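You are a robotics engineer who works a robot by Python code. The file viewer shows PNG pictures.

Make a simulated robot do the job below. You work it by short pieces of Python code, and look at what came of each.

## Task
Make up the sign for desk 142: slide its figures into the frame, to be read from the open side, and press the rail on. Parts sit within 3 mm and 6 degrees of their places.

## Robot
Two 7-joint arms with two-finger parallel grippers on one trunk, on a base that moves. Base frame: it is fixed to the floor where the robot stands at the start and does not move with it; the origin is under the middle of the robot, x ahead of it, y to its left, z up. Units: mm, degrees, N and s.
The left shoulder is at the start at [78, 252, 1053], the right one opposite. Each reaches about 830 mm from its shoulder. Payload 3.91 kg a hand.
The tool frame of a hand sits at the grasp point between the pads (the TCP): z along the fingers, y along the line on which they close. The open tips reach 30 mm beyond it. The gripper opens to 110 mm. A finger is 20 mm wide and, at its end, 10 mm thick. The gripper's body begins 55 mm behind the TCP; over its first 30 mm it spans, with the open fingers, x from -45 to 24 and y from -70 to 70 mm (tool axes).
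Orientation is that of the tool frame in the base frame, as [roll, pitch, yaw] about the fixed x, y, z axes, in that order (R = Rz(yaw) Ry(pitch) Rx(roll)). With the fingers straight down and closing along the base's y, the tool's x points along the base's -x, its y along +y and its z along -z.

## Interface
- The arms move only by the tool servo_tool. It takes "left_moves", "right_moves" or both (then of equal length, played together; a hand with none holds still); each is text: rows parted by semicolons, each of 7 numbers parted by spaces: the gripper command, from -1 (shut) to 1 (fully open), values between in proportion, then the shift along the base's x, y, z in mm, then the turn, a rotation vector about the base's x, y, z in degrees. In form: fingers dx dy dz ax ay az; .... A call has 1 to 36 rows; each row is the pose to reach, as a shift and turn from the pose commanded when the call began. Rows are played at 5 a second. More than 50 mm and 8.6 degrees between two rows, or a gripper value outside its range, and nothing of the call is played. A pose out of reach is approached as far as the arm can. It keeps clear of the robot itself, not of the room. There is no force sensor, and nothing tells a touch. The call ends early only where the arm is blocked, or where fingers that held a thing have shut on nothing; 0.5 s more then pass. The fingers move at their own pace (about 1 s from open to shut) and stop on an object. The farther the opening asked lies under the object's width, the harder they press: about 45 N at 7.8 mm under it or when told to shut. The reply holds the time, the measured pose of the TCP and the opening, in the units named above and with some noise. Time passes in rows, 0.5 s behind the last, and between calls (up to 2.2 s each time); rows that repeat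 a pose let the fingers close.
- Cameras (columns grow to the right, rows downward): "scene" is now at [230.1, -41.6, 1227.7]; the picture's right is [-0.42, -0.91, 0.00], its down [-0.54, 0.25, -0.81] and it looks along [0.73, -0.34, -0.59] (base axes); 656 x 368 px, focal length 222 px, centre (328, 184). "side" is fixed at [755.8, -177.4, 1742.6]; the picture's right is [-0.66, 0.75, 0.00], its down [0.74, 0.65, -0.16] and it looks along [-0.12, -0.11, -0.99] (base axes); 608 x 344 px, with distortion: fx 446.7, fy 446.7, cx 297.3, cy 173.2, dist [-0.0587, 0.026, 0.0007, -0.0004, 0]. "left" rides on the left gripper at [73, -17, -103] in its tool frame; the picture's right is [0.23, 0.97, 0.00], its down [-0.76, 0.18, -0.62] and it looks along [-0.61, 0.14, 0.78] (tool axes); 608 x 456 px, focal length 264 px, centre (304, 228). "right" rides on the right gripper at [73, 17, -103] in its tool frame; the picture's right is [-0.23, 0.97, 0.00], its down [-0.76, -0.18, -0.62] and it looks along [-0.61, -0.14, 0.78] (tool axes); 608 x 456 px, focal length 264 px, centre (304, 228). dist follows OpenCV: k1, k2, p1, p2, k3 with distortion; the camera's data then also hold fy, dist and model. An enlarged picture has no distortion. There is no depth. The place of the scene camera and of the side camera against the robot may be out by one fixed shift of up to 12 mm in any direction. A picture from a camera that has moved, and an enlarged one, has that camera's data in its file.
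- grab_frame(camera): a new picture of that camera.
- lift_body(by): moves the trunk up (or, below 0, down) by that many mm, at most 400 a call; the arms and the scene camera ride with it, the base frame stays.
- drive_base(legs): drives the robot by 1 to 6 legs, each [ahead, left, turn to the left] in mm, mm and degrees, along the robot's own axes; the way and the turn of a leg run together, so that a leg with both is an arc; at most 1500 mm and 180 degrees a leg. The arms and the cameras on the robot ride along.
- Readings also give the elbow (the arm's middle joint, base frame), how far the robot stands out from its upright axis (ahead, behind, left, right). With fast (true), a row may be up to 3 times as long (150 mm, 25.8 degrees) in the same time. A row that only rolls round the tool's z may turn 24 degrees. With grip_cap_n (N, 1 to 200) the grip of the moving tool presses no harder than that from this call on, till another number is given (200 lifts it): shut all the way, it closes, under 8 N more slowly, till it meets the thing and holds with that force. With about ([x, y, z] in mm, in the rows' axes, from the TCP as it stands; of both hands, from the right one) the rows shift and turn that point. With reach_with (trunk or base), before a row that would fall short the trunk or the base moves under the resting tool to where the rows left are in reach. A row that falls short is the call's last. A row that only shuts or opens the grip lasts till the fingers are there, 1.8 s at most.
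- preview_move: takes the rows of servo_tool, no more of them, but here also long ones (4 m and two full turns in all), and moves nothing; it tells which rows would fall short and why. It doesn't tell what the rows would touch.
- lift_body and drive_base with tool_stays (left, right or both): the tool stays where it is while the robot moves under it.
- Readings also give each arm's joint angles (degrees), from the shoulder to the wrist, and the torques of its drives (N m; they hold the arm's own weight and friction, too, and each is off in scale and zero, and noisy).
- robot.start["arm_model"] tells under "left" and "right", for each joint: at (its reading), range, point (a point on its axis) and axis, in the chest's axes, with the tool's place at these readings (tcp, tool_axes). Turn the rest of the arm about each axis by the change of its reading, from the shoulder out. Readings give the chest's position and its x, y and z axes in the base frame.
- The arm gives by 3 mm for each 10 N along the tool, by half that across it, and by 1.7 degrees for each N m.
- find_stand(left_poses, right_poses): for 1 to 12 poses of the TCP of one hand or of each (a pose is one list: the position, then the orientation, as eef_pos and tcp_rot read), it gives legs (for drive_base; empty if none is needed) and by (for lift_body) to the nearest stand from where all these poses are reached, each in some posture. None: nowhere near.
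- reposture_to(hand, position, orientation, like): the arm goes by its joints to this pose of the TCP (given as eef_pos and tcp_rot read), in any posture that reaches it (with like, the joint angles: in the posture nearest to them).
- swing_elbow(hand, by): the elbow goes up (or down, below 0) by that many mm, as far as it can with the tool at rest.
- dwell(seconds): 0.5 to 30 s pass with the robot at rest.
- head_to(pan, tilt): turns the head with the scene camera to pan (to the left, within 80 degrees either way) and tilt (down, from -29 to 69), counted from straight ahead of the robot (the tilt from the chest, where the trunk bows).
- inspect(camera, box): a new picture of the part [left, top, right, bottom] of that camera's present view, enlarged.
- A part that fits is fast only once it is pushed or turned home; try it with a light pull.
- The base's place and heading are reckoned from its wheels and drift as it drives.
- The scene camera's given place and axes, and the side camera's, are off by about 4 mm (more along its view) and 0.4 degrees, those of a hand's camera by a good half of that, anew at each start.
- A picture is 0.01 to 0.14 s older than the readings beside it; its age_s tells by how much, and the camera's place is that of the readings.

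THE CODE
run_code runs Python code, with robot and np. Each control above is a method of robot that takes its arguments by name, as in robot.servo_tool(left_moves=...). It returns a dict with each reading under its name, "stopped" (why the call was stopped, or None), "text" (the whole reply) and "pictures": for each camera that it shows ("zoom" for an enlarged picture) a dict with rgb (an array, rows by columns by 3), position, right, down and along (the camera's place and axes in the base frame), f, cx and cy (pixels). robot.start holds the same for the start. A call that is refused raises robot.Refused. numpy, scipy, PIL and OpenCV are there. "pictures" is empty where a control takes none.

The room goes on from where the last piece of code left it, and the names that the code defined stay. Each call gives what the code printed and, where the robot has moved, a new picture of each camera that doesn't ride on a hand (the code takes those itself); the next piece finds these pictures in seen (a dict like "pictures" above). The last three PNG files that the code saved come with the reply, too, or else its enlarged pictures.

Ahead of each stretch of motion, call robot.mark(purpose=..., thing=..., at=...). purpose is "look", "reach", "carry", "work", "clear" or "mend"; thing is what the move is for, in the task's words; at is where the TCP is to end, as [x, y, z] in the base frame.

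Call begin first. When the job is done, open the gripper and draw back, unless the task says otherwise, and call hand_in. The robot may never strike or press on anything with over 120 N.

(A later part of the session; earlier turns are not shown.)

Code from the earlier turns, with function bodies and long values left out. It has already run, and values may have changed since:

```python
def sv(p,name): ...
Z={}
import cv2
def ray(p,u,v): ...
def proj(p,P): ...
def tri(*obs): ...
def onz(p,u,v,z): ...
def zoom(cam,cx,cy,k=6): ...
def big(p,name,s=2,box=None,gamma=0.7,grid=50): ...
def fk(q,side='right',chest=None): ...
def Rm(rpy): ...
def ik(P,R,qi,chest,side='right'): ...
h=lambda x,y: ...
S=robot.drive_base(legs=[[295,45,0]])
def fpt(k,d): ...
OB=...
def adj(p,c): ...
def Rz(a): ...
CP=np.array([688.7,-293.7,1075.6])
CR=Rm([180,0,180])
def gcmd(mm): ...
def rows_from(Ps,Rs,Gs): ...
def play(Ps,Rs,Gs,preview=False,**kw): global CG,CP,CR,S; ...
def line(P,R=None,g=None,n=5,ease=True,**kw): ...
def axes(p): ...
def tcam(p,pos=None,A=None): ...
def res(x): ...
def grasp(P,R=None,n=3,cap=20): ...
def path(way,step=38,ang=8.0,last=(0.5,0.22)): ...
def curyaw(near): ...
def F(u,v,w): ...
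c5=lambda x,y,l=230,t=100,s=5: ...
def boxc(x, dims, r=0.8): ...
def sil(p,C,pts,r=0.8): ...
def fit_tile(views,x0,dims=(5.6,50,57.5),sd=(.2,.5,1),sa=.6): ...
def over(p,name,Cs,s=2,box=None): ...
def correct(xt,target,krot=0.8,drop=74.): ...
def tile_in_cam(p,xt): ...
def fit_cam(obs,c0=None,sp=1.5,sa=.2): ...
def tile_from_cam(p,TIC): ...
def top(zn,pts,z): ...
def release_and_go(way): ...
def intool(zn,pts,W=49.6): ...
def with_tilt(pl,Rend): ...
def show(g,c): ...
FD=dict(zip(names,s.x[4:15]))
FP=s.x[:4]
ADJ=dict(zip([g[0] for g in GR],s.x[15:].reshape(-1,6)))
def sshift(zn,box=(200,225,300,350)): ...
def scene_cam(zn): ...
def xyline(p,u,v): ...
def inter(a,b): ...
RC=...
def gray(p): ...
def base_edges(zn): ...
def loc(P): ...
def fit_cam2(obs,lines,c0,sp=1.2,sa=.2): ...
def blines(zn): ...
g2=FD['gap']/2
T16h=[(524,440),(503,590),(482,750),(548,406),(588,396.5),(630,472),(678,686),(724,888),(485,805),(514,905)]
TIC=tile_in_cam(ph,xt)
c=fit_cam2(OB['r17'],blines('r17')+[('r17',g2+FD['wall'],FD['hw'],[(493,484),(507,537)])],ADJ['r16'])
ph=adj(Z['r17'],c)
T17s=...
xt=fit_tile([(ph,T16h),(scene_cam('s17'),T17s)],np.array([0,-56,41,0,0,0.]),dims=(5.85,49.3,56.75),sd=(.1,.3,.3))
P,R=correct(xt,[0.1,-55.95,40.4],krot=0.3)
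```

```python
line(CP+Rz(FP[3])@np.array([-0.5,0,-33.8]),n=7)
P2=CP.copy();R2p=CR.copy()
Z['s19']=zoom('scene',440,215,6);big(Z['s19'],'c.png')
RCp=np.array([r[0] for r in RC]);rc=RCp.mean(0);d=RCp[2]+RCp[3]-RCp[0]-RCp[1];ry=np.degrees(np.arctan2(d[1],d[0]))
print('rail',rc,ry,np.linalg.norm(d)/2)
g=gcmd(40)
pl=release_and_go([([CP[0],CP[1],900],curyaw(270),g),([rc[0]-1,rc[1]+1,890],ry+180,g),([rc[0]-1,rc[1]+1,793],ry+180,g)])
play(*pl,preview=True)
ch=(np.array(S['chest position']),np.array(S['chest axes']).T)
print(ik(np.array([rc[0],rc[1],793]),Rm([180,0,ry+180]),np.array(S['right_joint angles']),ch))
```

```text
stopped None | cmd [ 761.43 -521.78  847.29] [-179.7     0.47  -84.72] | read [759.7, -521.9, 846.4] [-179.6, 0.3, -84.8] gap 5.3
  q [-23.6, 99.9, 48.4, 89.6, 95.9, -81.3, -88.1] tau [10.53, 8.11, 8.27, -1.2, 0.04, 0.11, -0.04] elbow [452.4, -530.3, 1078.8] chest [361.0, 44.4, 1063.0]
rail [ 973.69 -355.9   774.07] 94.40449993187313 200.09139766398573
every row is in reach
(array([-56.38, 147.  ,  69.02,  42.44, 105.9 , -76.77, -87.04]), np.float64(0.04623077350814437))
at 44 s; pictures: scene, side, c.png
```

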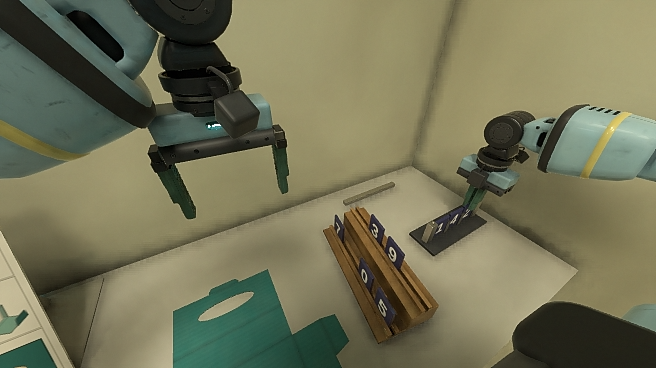

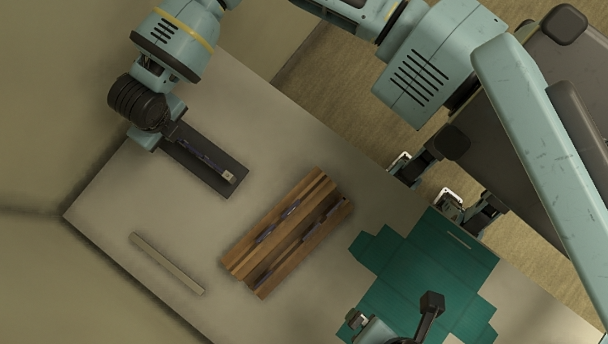

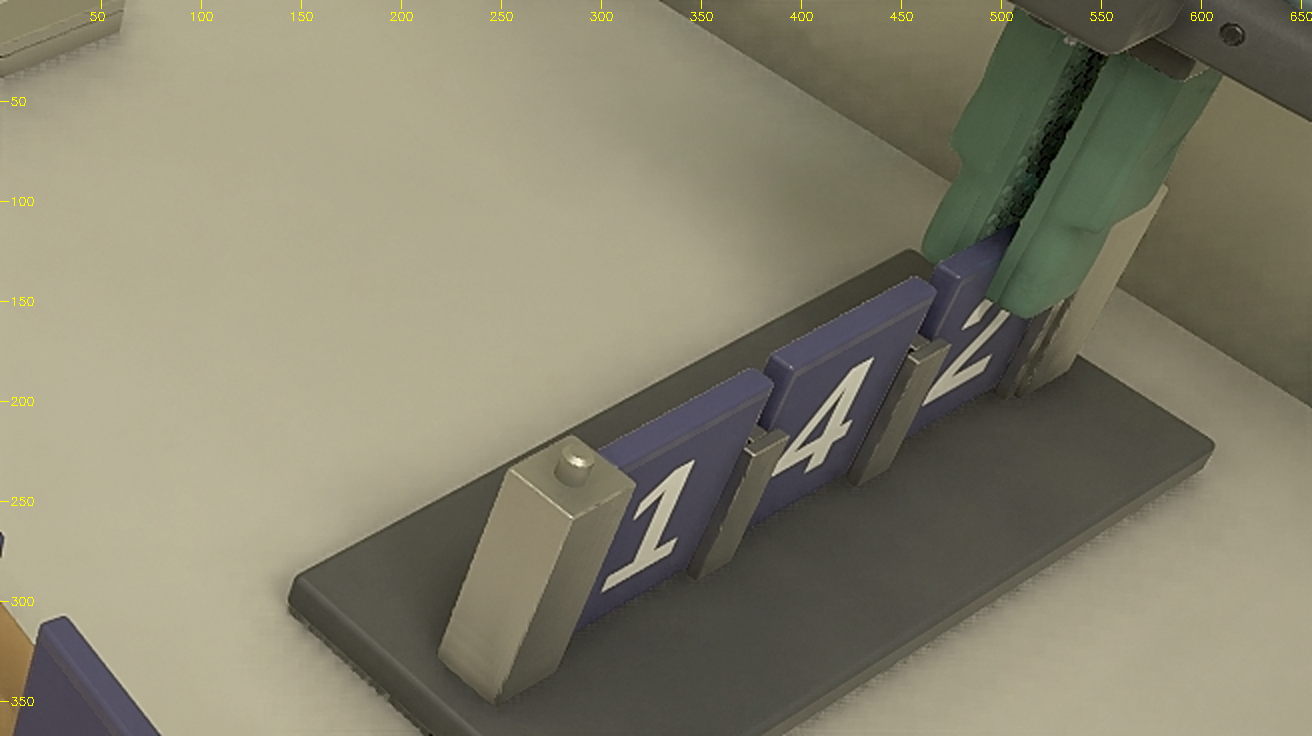

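```python
Z['dc']=zoom('side',50,213,5);Z['sc']=zoom('scene',425,120,3)
def stretch(p,name):
    G=cv2.GaussianBlur(gray(p),(0,0),1);lo,hi=np.percentile(G,[1,90]);q=dict(p);q['rgb']=np.repeat(np.clip((G-lo)/(hi-lo)*255,0,255)[...,None],3,2);big(q,name,gamma=1)
stretch(Z['dc'],'a.png');stretch(Z['sc'],'b.png')
Z['dg']=zoom('side',160,122,5);big(Z['dg'],'c.png');
```

```text
at 44 s; pictures: a.png, b.png, c.png
```

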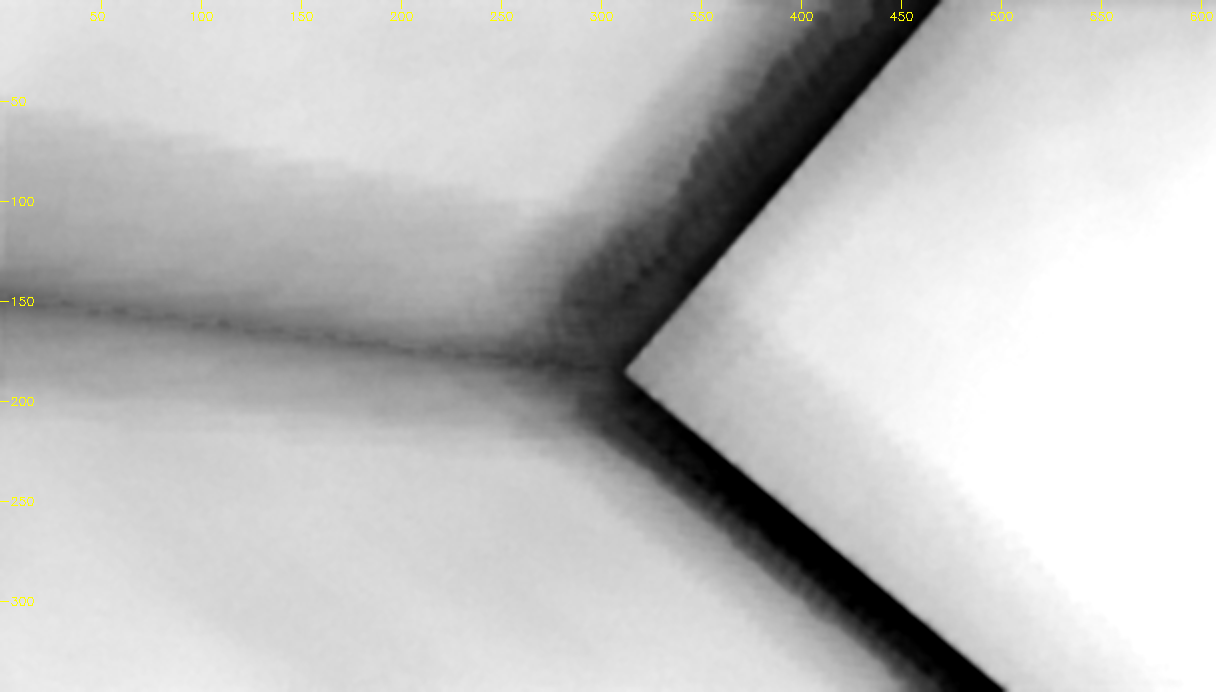

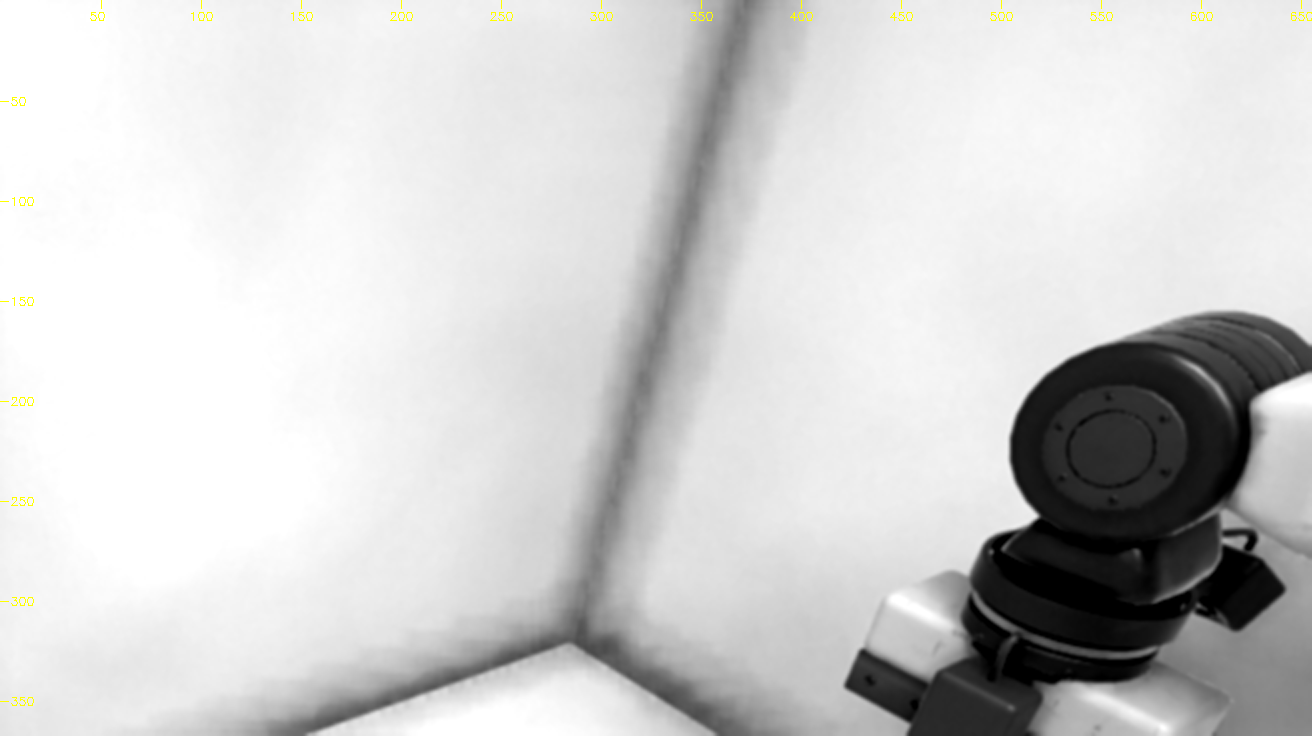

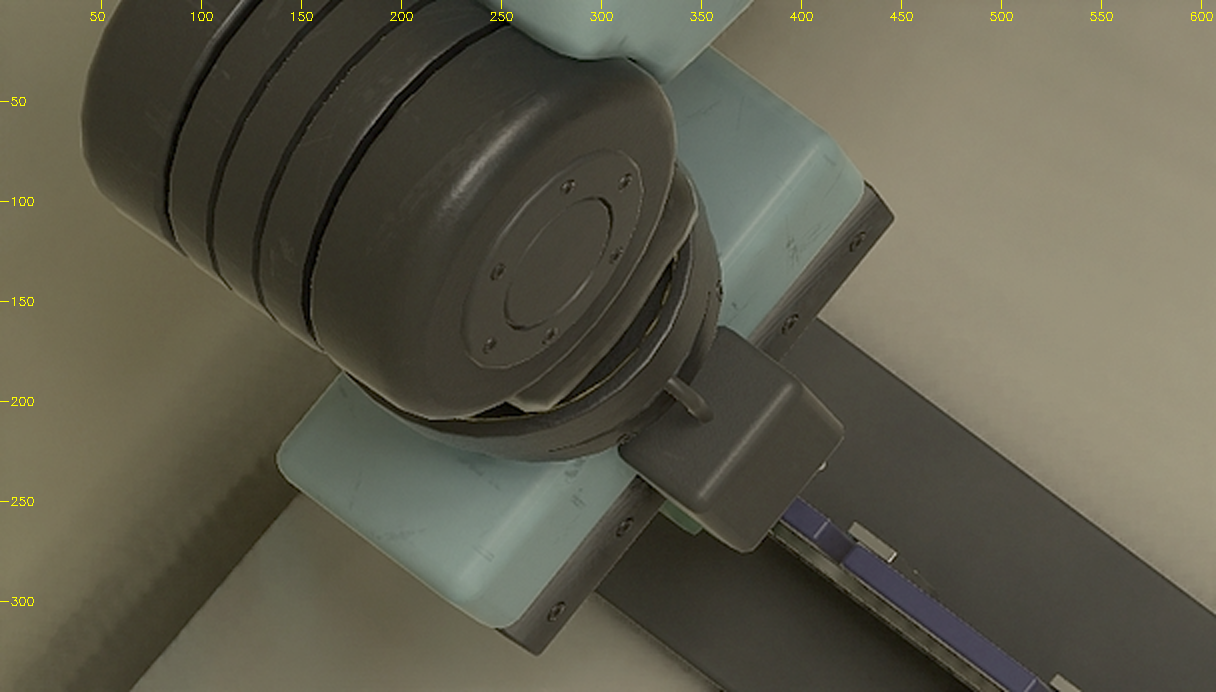

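```python
dc=adj(Z['dc'],ADJ['side']);s_=adj(Z['sc'],ADJ['s4'])
for a_,b_ in [((100,313),(712,130)),((400,350),(625,470)),((220,325),(598,575))]:
    print(inter(xyline(dc,a_[0]/2,a_[1]/2),xyline(s_,b_[0]/2,b_[1]/2)))
print('table corner',tri((dc,624/2,372/2),(s_,570/2,641/2)),onz(dc,1007/2,691/2,760))
dg=adj(Z['dg'],ADJ['side']);print('body',[CR.T@(onz(dg,x/2,y/2,CP[2]+55)-CP) for x,y in[(895,217),(538,656)]])
```

```text
[1084.23 -637.71]
[1090.15 -646.45]
[1089.23 -646.02]
table corner (array([1056.83, -599.9 ,  763.04]), array([0.44, 0.44])) [1049.44 -485.6   760.  ]
body [array([-22.57,  54.04, -55.1 ]), array([-22.26, -55.88, -54.53])]
at 44 s; pictures: none, as the robot has not moved
```

```python
g=gcmd(36)
HR=np.array([973.7,-354.8,820])
pl=release_and_go([([CP[0],CP[1],905],curyaw(270),g),([HR[0],HR[1],875],ry+180,g),(HR,ry+180,g)])
print(np.array(pl[0]))
robot.mark(purpose='reach',thing='rail',at=[float(v) for v in HR])
play(*pl)
R20=robot.grab_frame(camera='right')['pictures']['right'];big(R20,'a.png')
Z['r20']=zoom('right',303,172,3.5);big(Z['r20'],'b.png')
Z['s20']=zoom('scene',370,188,6);big(Z['s20'],'c.png');
```

```text
[[ 761.43 -521.78  847.29]
 [ 761.43 -521.78  857.24]
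 [ 761.43 -521.78  873.37]
 [ 765.31 -518.73  898.33]
 [ 792.85 -497.07  900.56]
 [ 821.55 -474.49  896.5 ]
 [ 850.24 -451.92  892.45]
 [ 878.93 -429.35  888.39]
 [ 907.63 -406.78  884.34]
 [ 936.32 -384.2   880.28]
 [ 964.49 -362.05  874.7 ]
 [ 973.7  -354.8   852.66]
 [ 973.7  -354.8   836.31]
 [ 973.7  -354.8   826.23]
 [ 973.7  -354.8   820.  ]]
stopped None | cmd [ 973.7 -354.8  820. ] [-180.     0.   -85.6] | read [972.0, -354.0, 821.4] [179.9, -0.1, -85.9] gap 35.9
  q [-51.2, 146.8, 62.8, 44.8, 110.9, -77.2, -86.3] tau [21.76, 0.17, 4.86, -2.51, 0.03, 0.06, -0.13] elbow [670.1, -366.4, 1068.1] chest [360.8, 44.5, 1063.4]
at 48 s; pictures: scene, side, a.png, b.png, c.png
```

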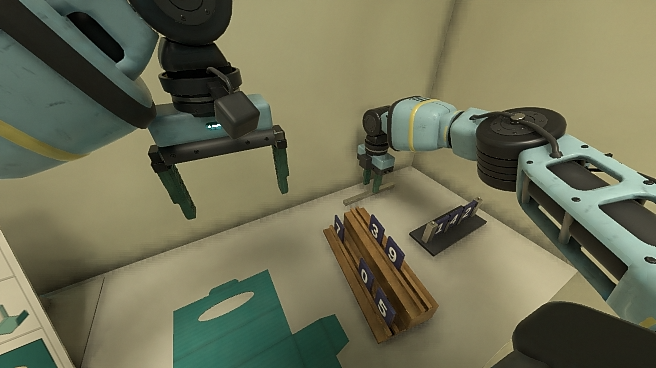

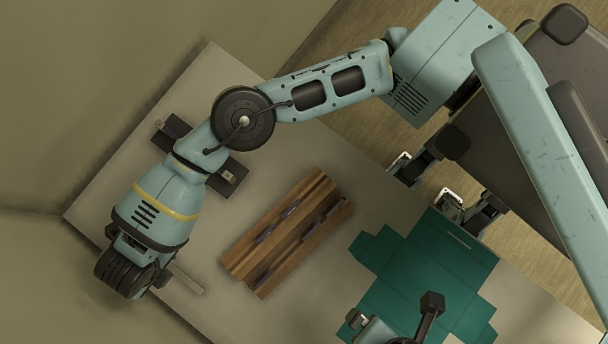

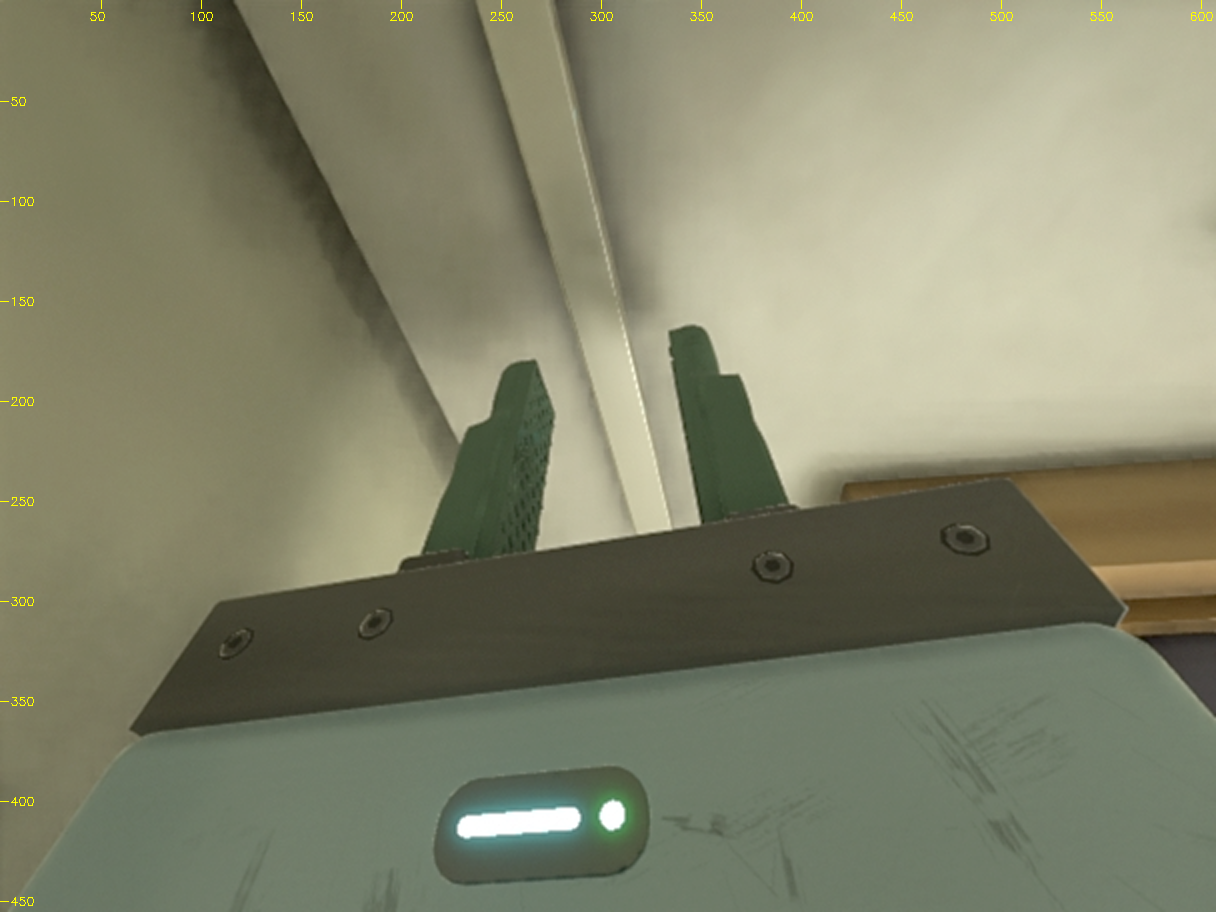

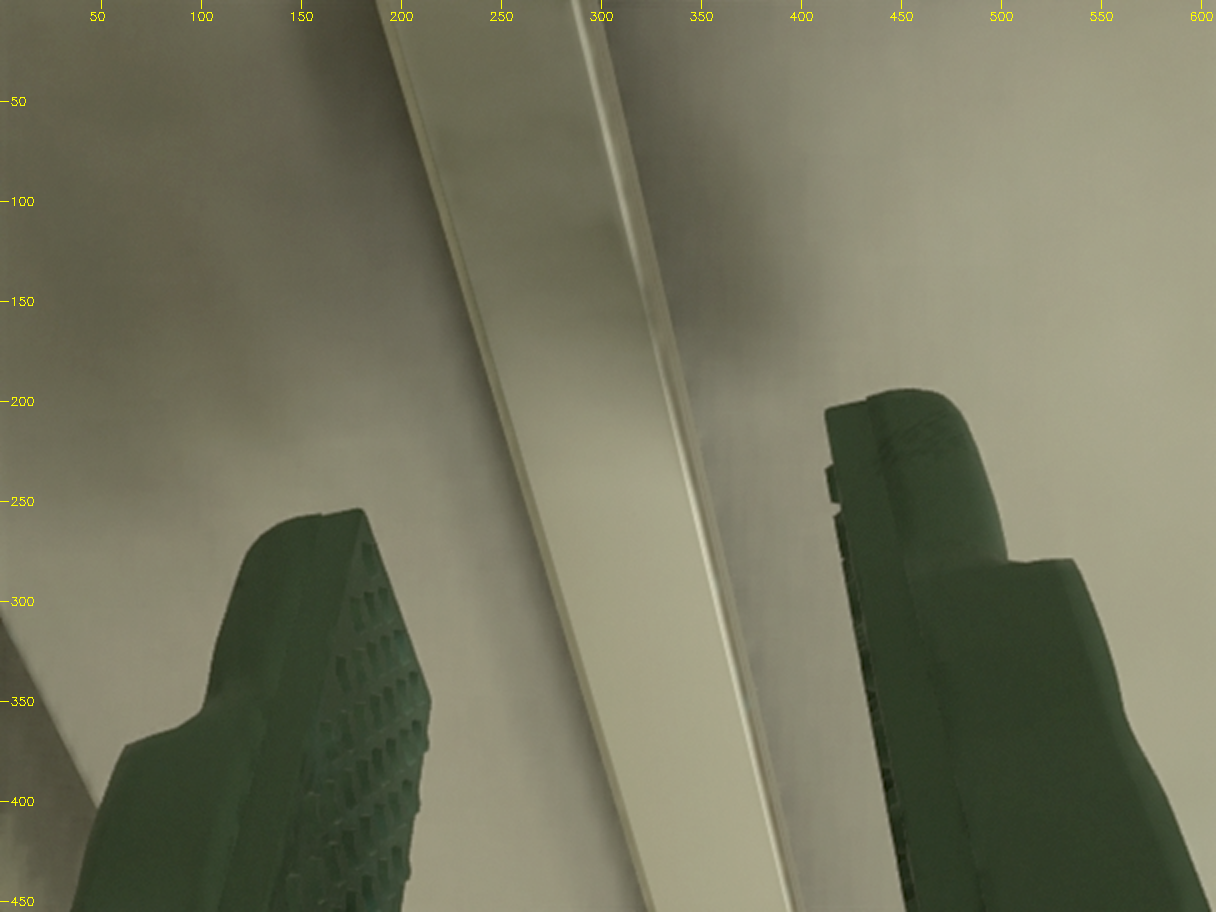

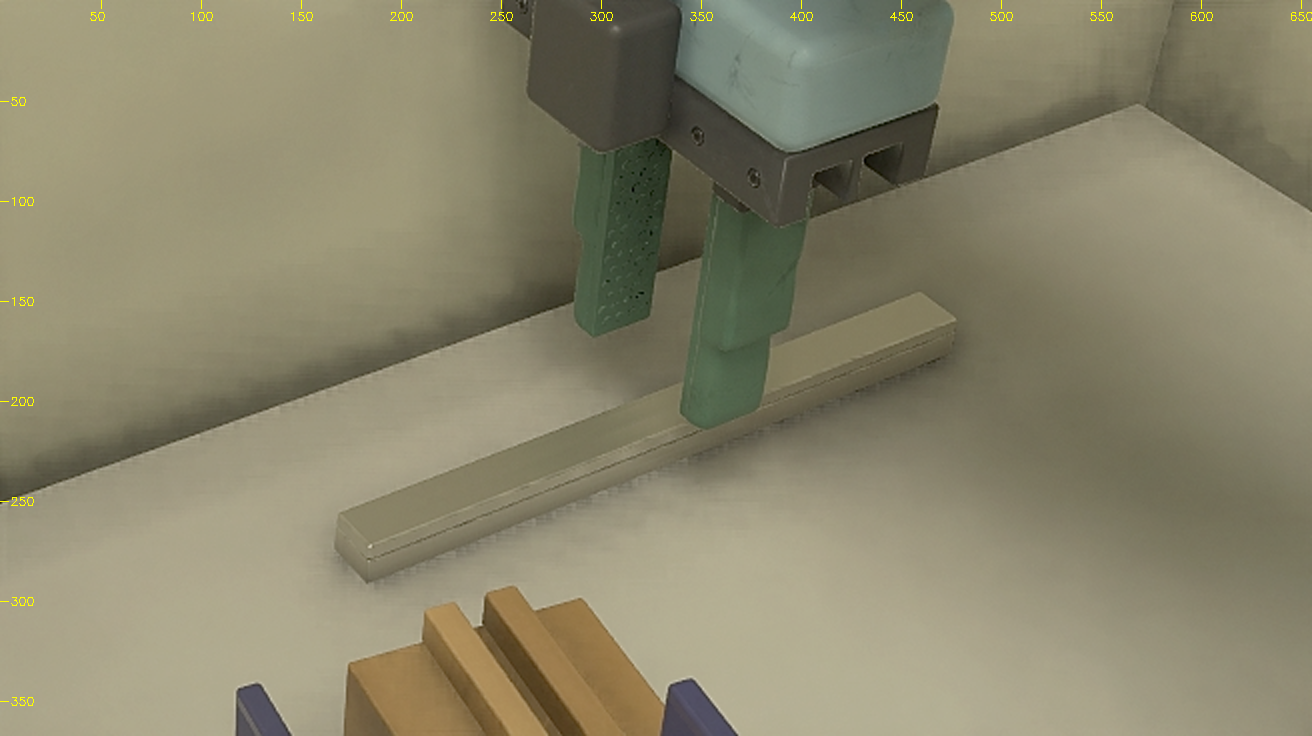

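```python
p=tcam(R20)
for z in (46,48):
    b_=np.array([onz(p,x/2,y/2,z+0.8) for x,y in[(476,5),(638,530)]]+[onz(tcam(Z['r20']),x/2,y/2,z+.8) for x,y in[(378,5),(648,905)]])
    f_=np.array([onz(p,x/2,y/2,z+14) for x,y in[(557,5),(673,525)]]+[onz(tcam(Z['r20']),x/2,y/2,z+14) for x,y in[(598,5),(803,905)]])
    print(z,b_[:,:2].tolist().__repr__()[:0],b_[:,:2].round(2).tolist(),f_[:,:2].round(2).tolist())
s20=adj(Z['s20'],ADJ['s4'])
print(proj(s20,RCp)*2,'seen (957,319),(920,291),(337,514),(370,548)')
off=np.mean(np.array([(957,319),(920,291),(337,514),(370,548)])/2-proj(s20,RCp),0);s20['cx']+=off[0];s20['cy']+=off[1]
Rr=Rz(ry-90)
for uv in[(595,338),(651,317)]:
    o,d=ray(s20,uv[0]/2,uv[1]/2);o=Rr.T@(o-rc);d=Rr.T@d
    print([o+d*(u-o[0])/d[0] for u in(17.3,18.3,19.3)])
```

```text
46  [[84.39, -9.75], [-84.16, -7.34], [40.59, -9.28], [-52.04, -8.81]] [[81.04, 6.44], [-98.4, 6.2], [33.58, 6.18], [-67.15, 6.45]]
48  [[84.54, -10.1], [-86.26, -7.66], [40.16, -9.63], [-53.71, -9.16]] [[81.14, 6.31], [-100.51, 6.07], [33.09, 6.05], [-68.87, 6.32]]
[[958.21 318.78]
 [922.03 291.75]
 [340.56 513.88]
 [372.01 547.71]] seen (957,319),(920,291),(337,514),(370,548)
[array([17.3 , 11.87, 18.3 ]), array([18.3 , 11.  , 17.32]), array([19.3 , 10.12, 16.34])]
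[array([17.3 , -7.23, 18.46]), array([18.3 , -8.15, 17.48]), array([19.3 , -9.06, 16.5 ])]
at 48 s; pictures: none, as the robot has not moved
```

```python
G=CP+[1.1,-1.6,-29.3]
robot.mark(purpose='reach',thing='rail',at=[float(v) for v in G])
grasp(G,Rz(0.15)@CR,cap=200)
R21=robot.grab_frame(camera='right')['pictures']['right'];big(R21,'a.png')
Z['s21']=zoom('scene',370,188,6);big(Z['s21'],'c.png');
```

```text
stopped None | cmd [ 974.8 -356.4  790.7] [180.     0.   -85.45] | read [974.6, -356.6, 790.8] [179.9, -0.1, -85.4] gap 15.3
  q [-58.6, 146.9, 74.3, 41.5, 101.7, -78.4, -87.4] tau [21.62, -0.51, 5.19, -1.72, 0.13, -0.02, -0.01] elbow [670.4, -365.6, 1035.5] chest [361.8, 44.9, 1064.1]
at 50 s; pictures: scene, side, a.png, c.png
```

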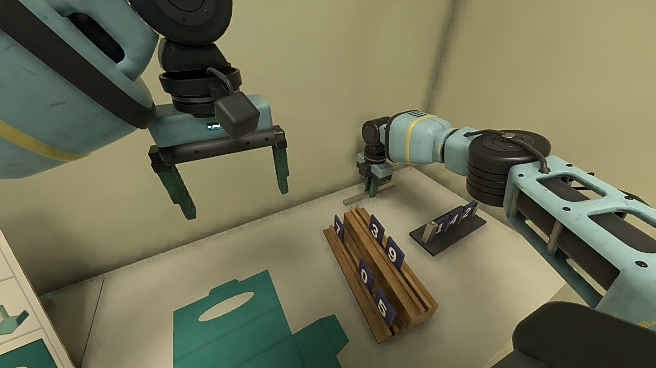

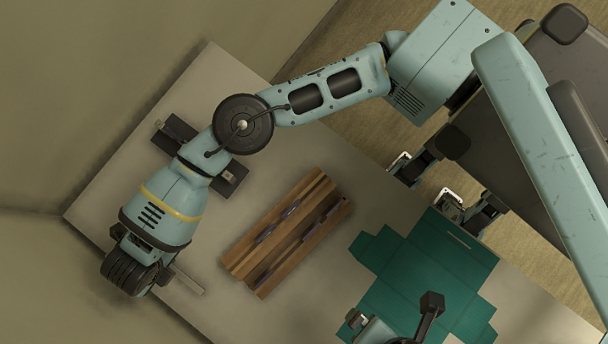

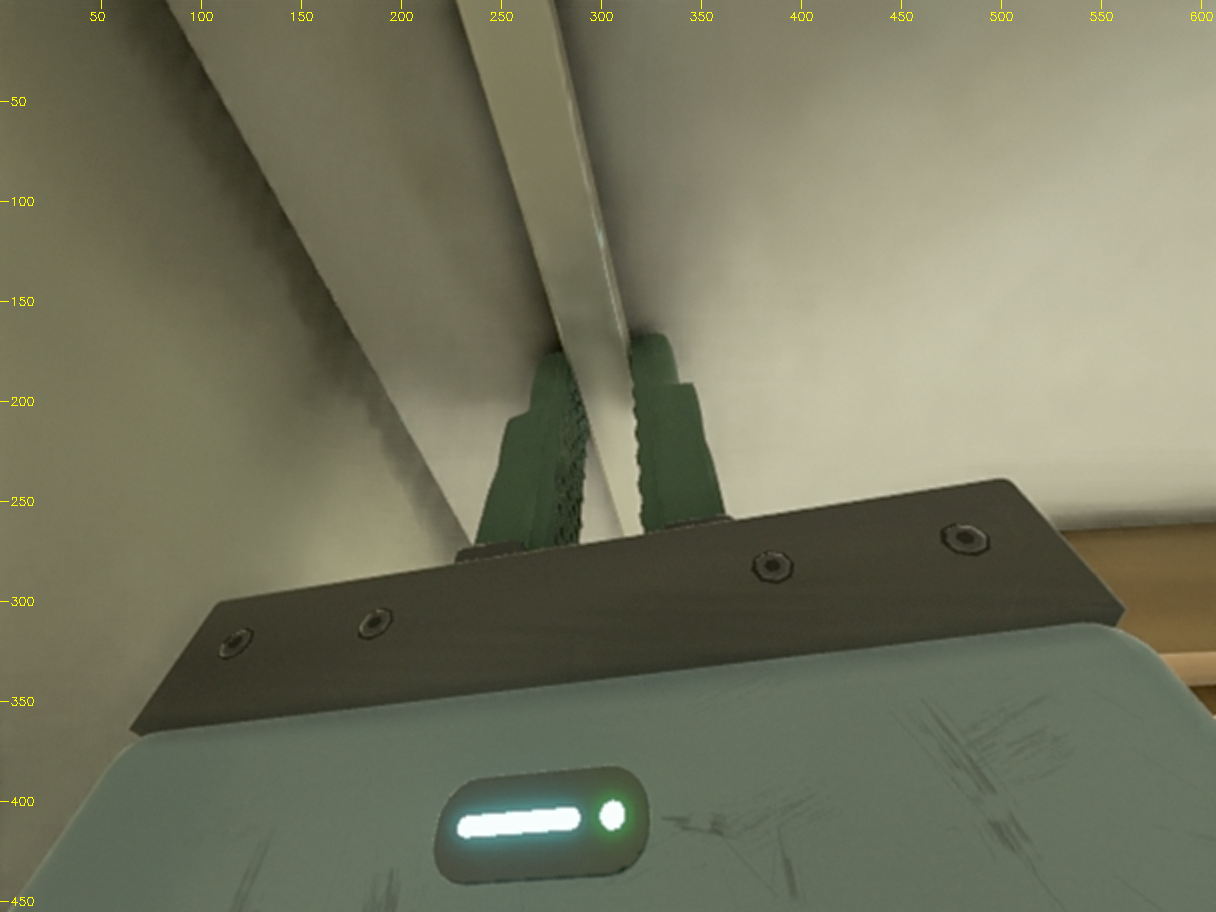

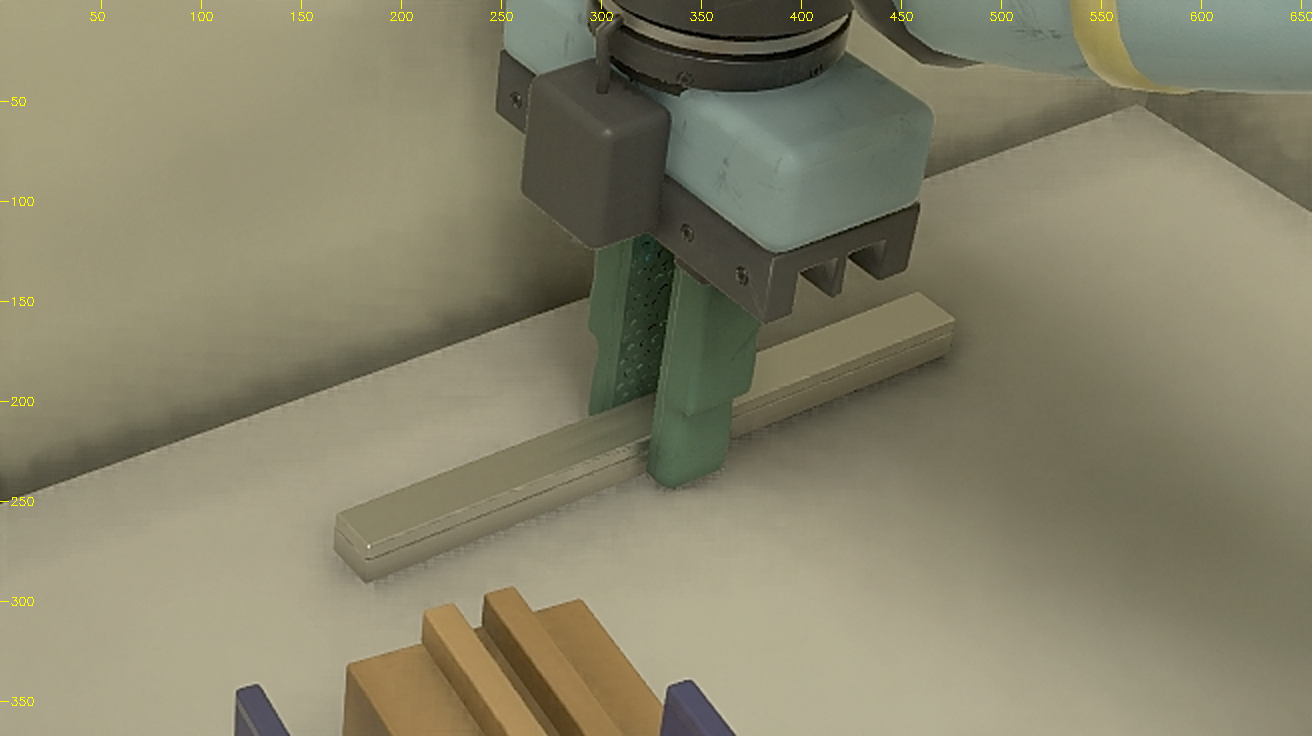

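```python
H=np.array([757.0,-465.6,875.5]);YR=270+FP[3]
pl=path([([CP[0],CP[1],872],curyaw(270),-1),([H[0],H[1],902],YR,-1),(H,YR,-1)])
print(np.array(pl[0]));play(*pl,preview=True)
robot.mark(purpose='carry',thing='rail',at=[float(v) for v in H])
play(*pl)
Z['s22']=zoom('scene',452,218,6);big(Z['s22'],'a.png')
Z['d22']=zoom('side',215,165,6);big(Z['d22'],'b.png')
Z['r22']=zoom('right',275,55,4);big(Z['r22'],'c.png');
```

```text
[[ 974.8  -356.4   800.9 ]
 [ 974.8  -356.4   817.6 ]
 [ 974.8  -356.4   844.93]
 [ 959.4  -364.12  873.81]
 [ 926.22 -380.76  878.69]
 [ 892.99 -397.42  883.27]
 [ 859.76 -414.08  887.85]
 [ 826.53 -430.74  892.42]
 [ 793.39 -447.36  896.99]
 [ 768.51 -459.83  900.41]
 [ 757.22 -465.49  892.29]
 [ 757.   -465.6   881.87]
 [ 757.   -465.6   875.5 ]]
every row is in reach
stopped None | cmd [ 757.  -465.6  875.5] [180.     0.   -85.06] | read [756.0, -466.0, 875.8] [179.9, -0.1, -85.4] gap 15.3
  q [-37.2, 98.9, 69.8, 99.5, 92.9, -89.2, -76.9] tau [11.39, 4.12, 8.7, -0.35, 0.07, 0.06, 0.02] elbow [454.7, -532.9, 1069.9] chest [361.8, 44.9, 1064.2]
at 53 s; pictures: scene, side, a.png, b.png, c.png
```

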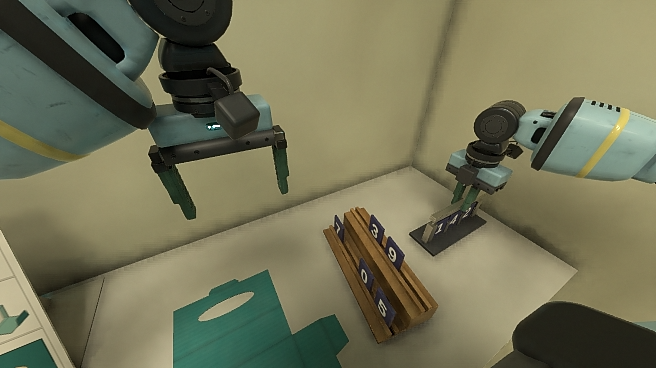

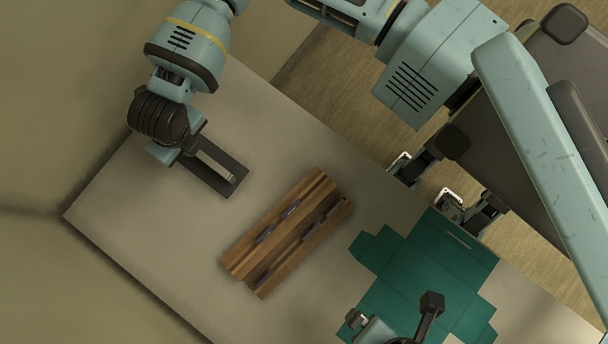

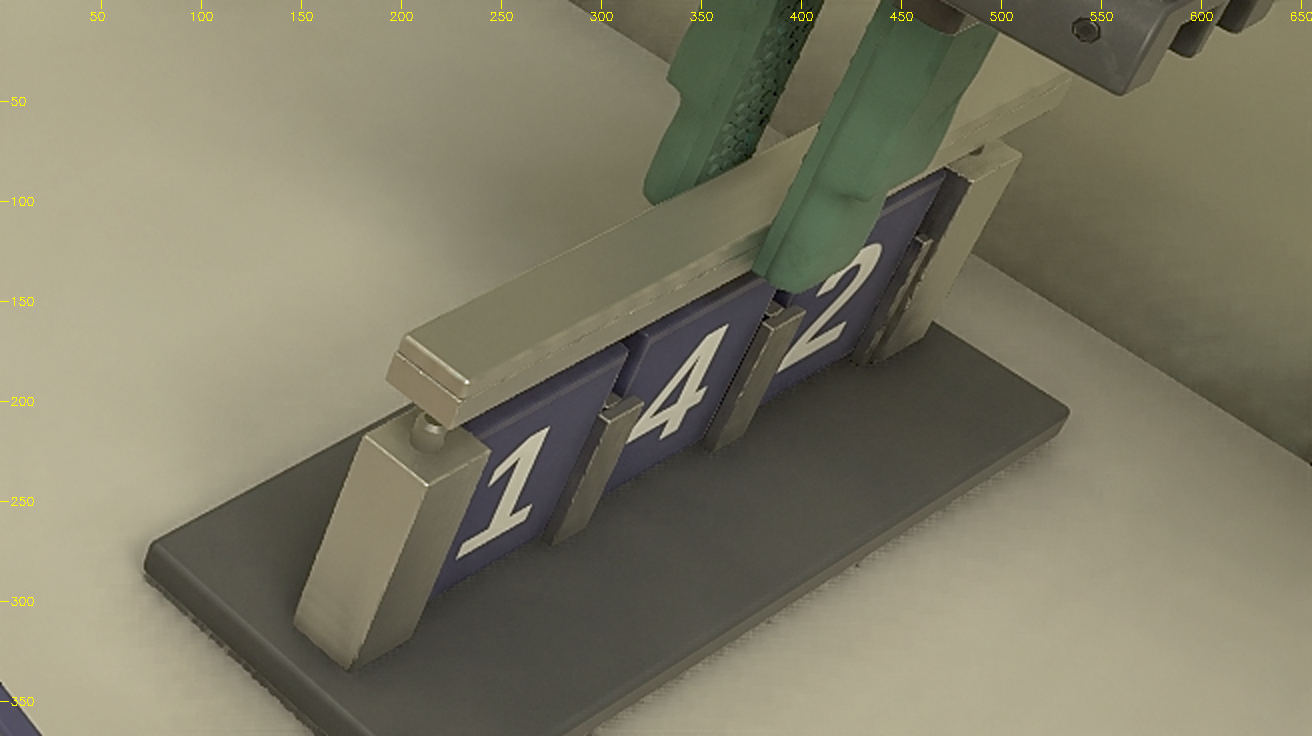

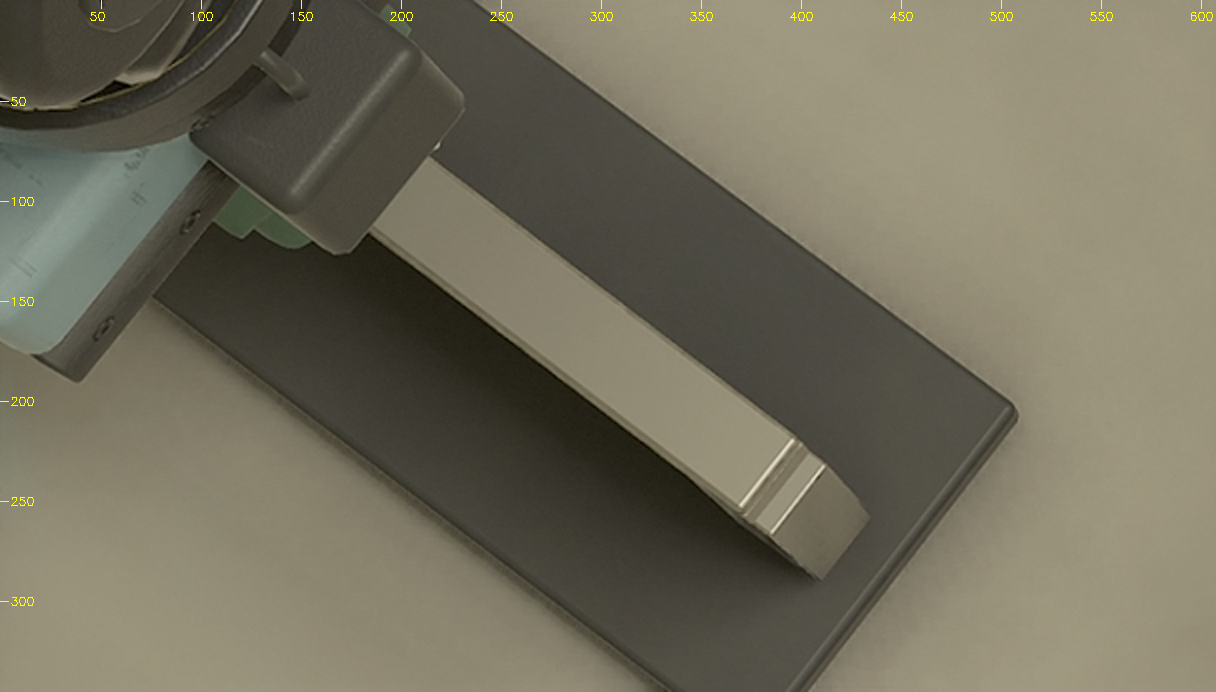

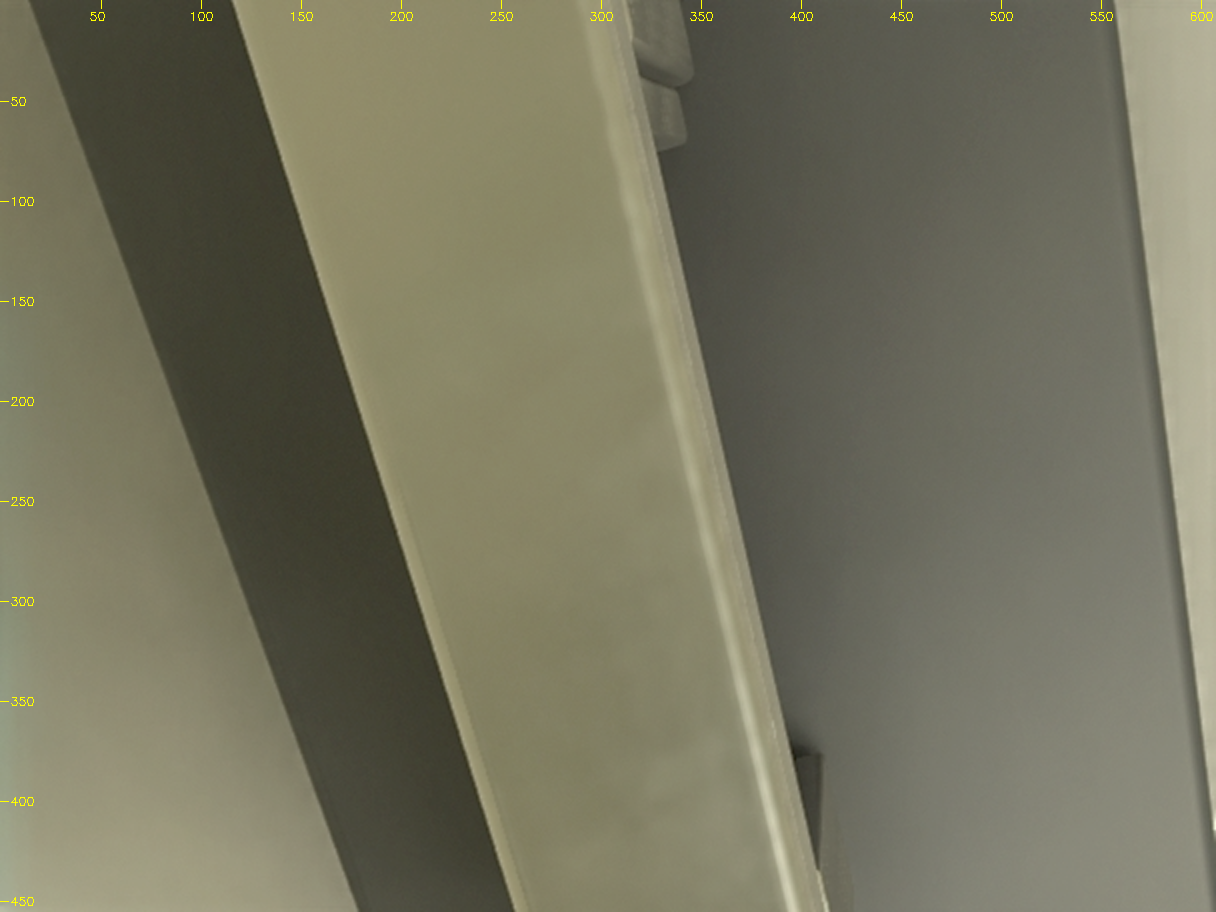

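```python
big(Z['s22'],'a.png',s=6,box=[130,140,330,340],grid=10)
q=dict(Z['s22']);im=np.asarray(q['rgb']).astype(float);q['rgb']=np.clip((im-[60,55,30])*3,0,255);big(q,'b.png',s=7,box=[420,10,570,140],grid=10,gamma=1)
big(Z['d22'],'c.png',s=7,box=[300,170,450,300],grid=10);
```

```text
at 53 s; pictures: a.png, b.png, c.png
```

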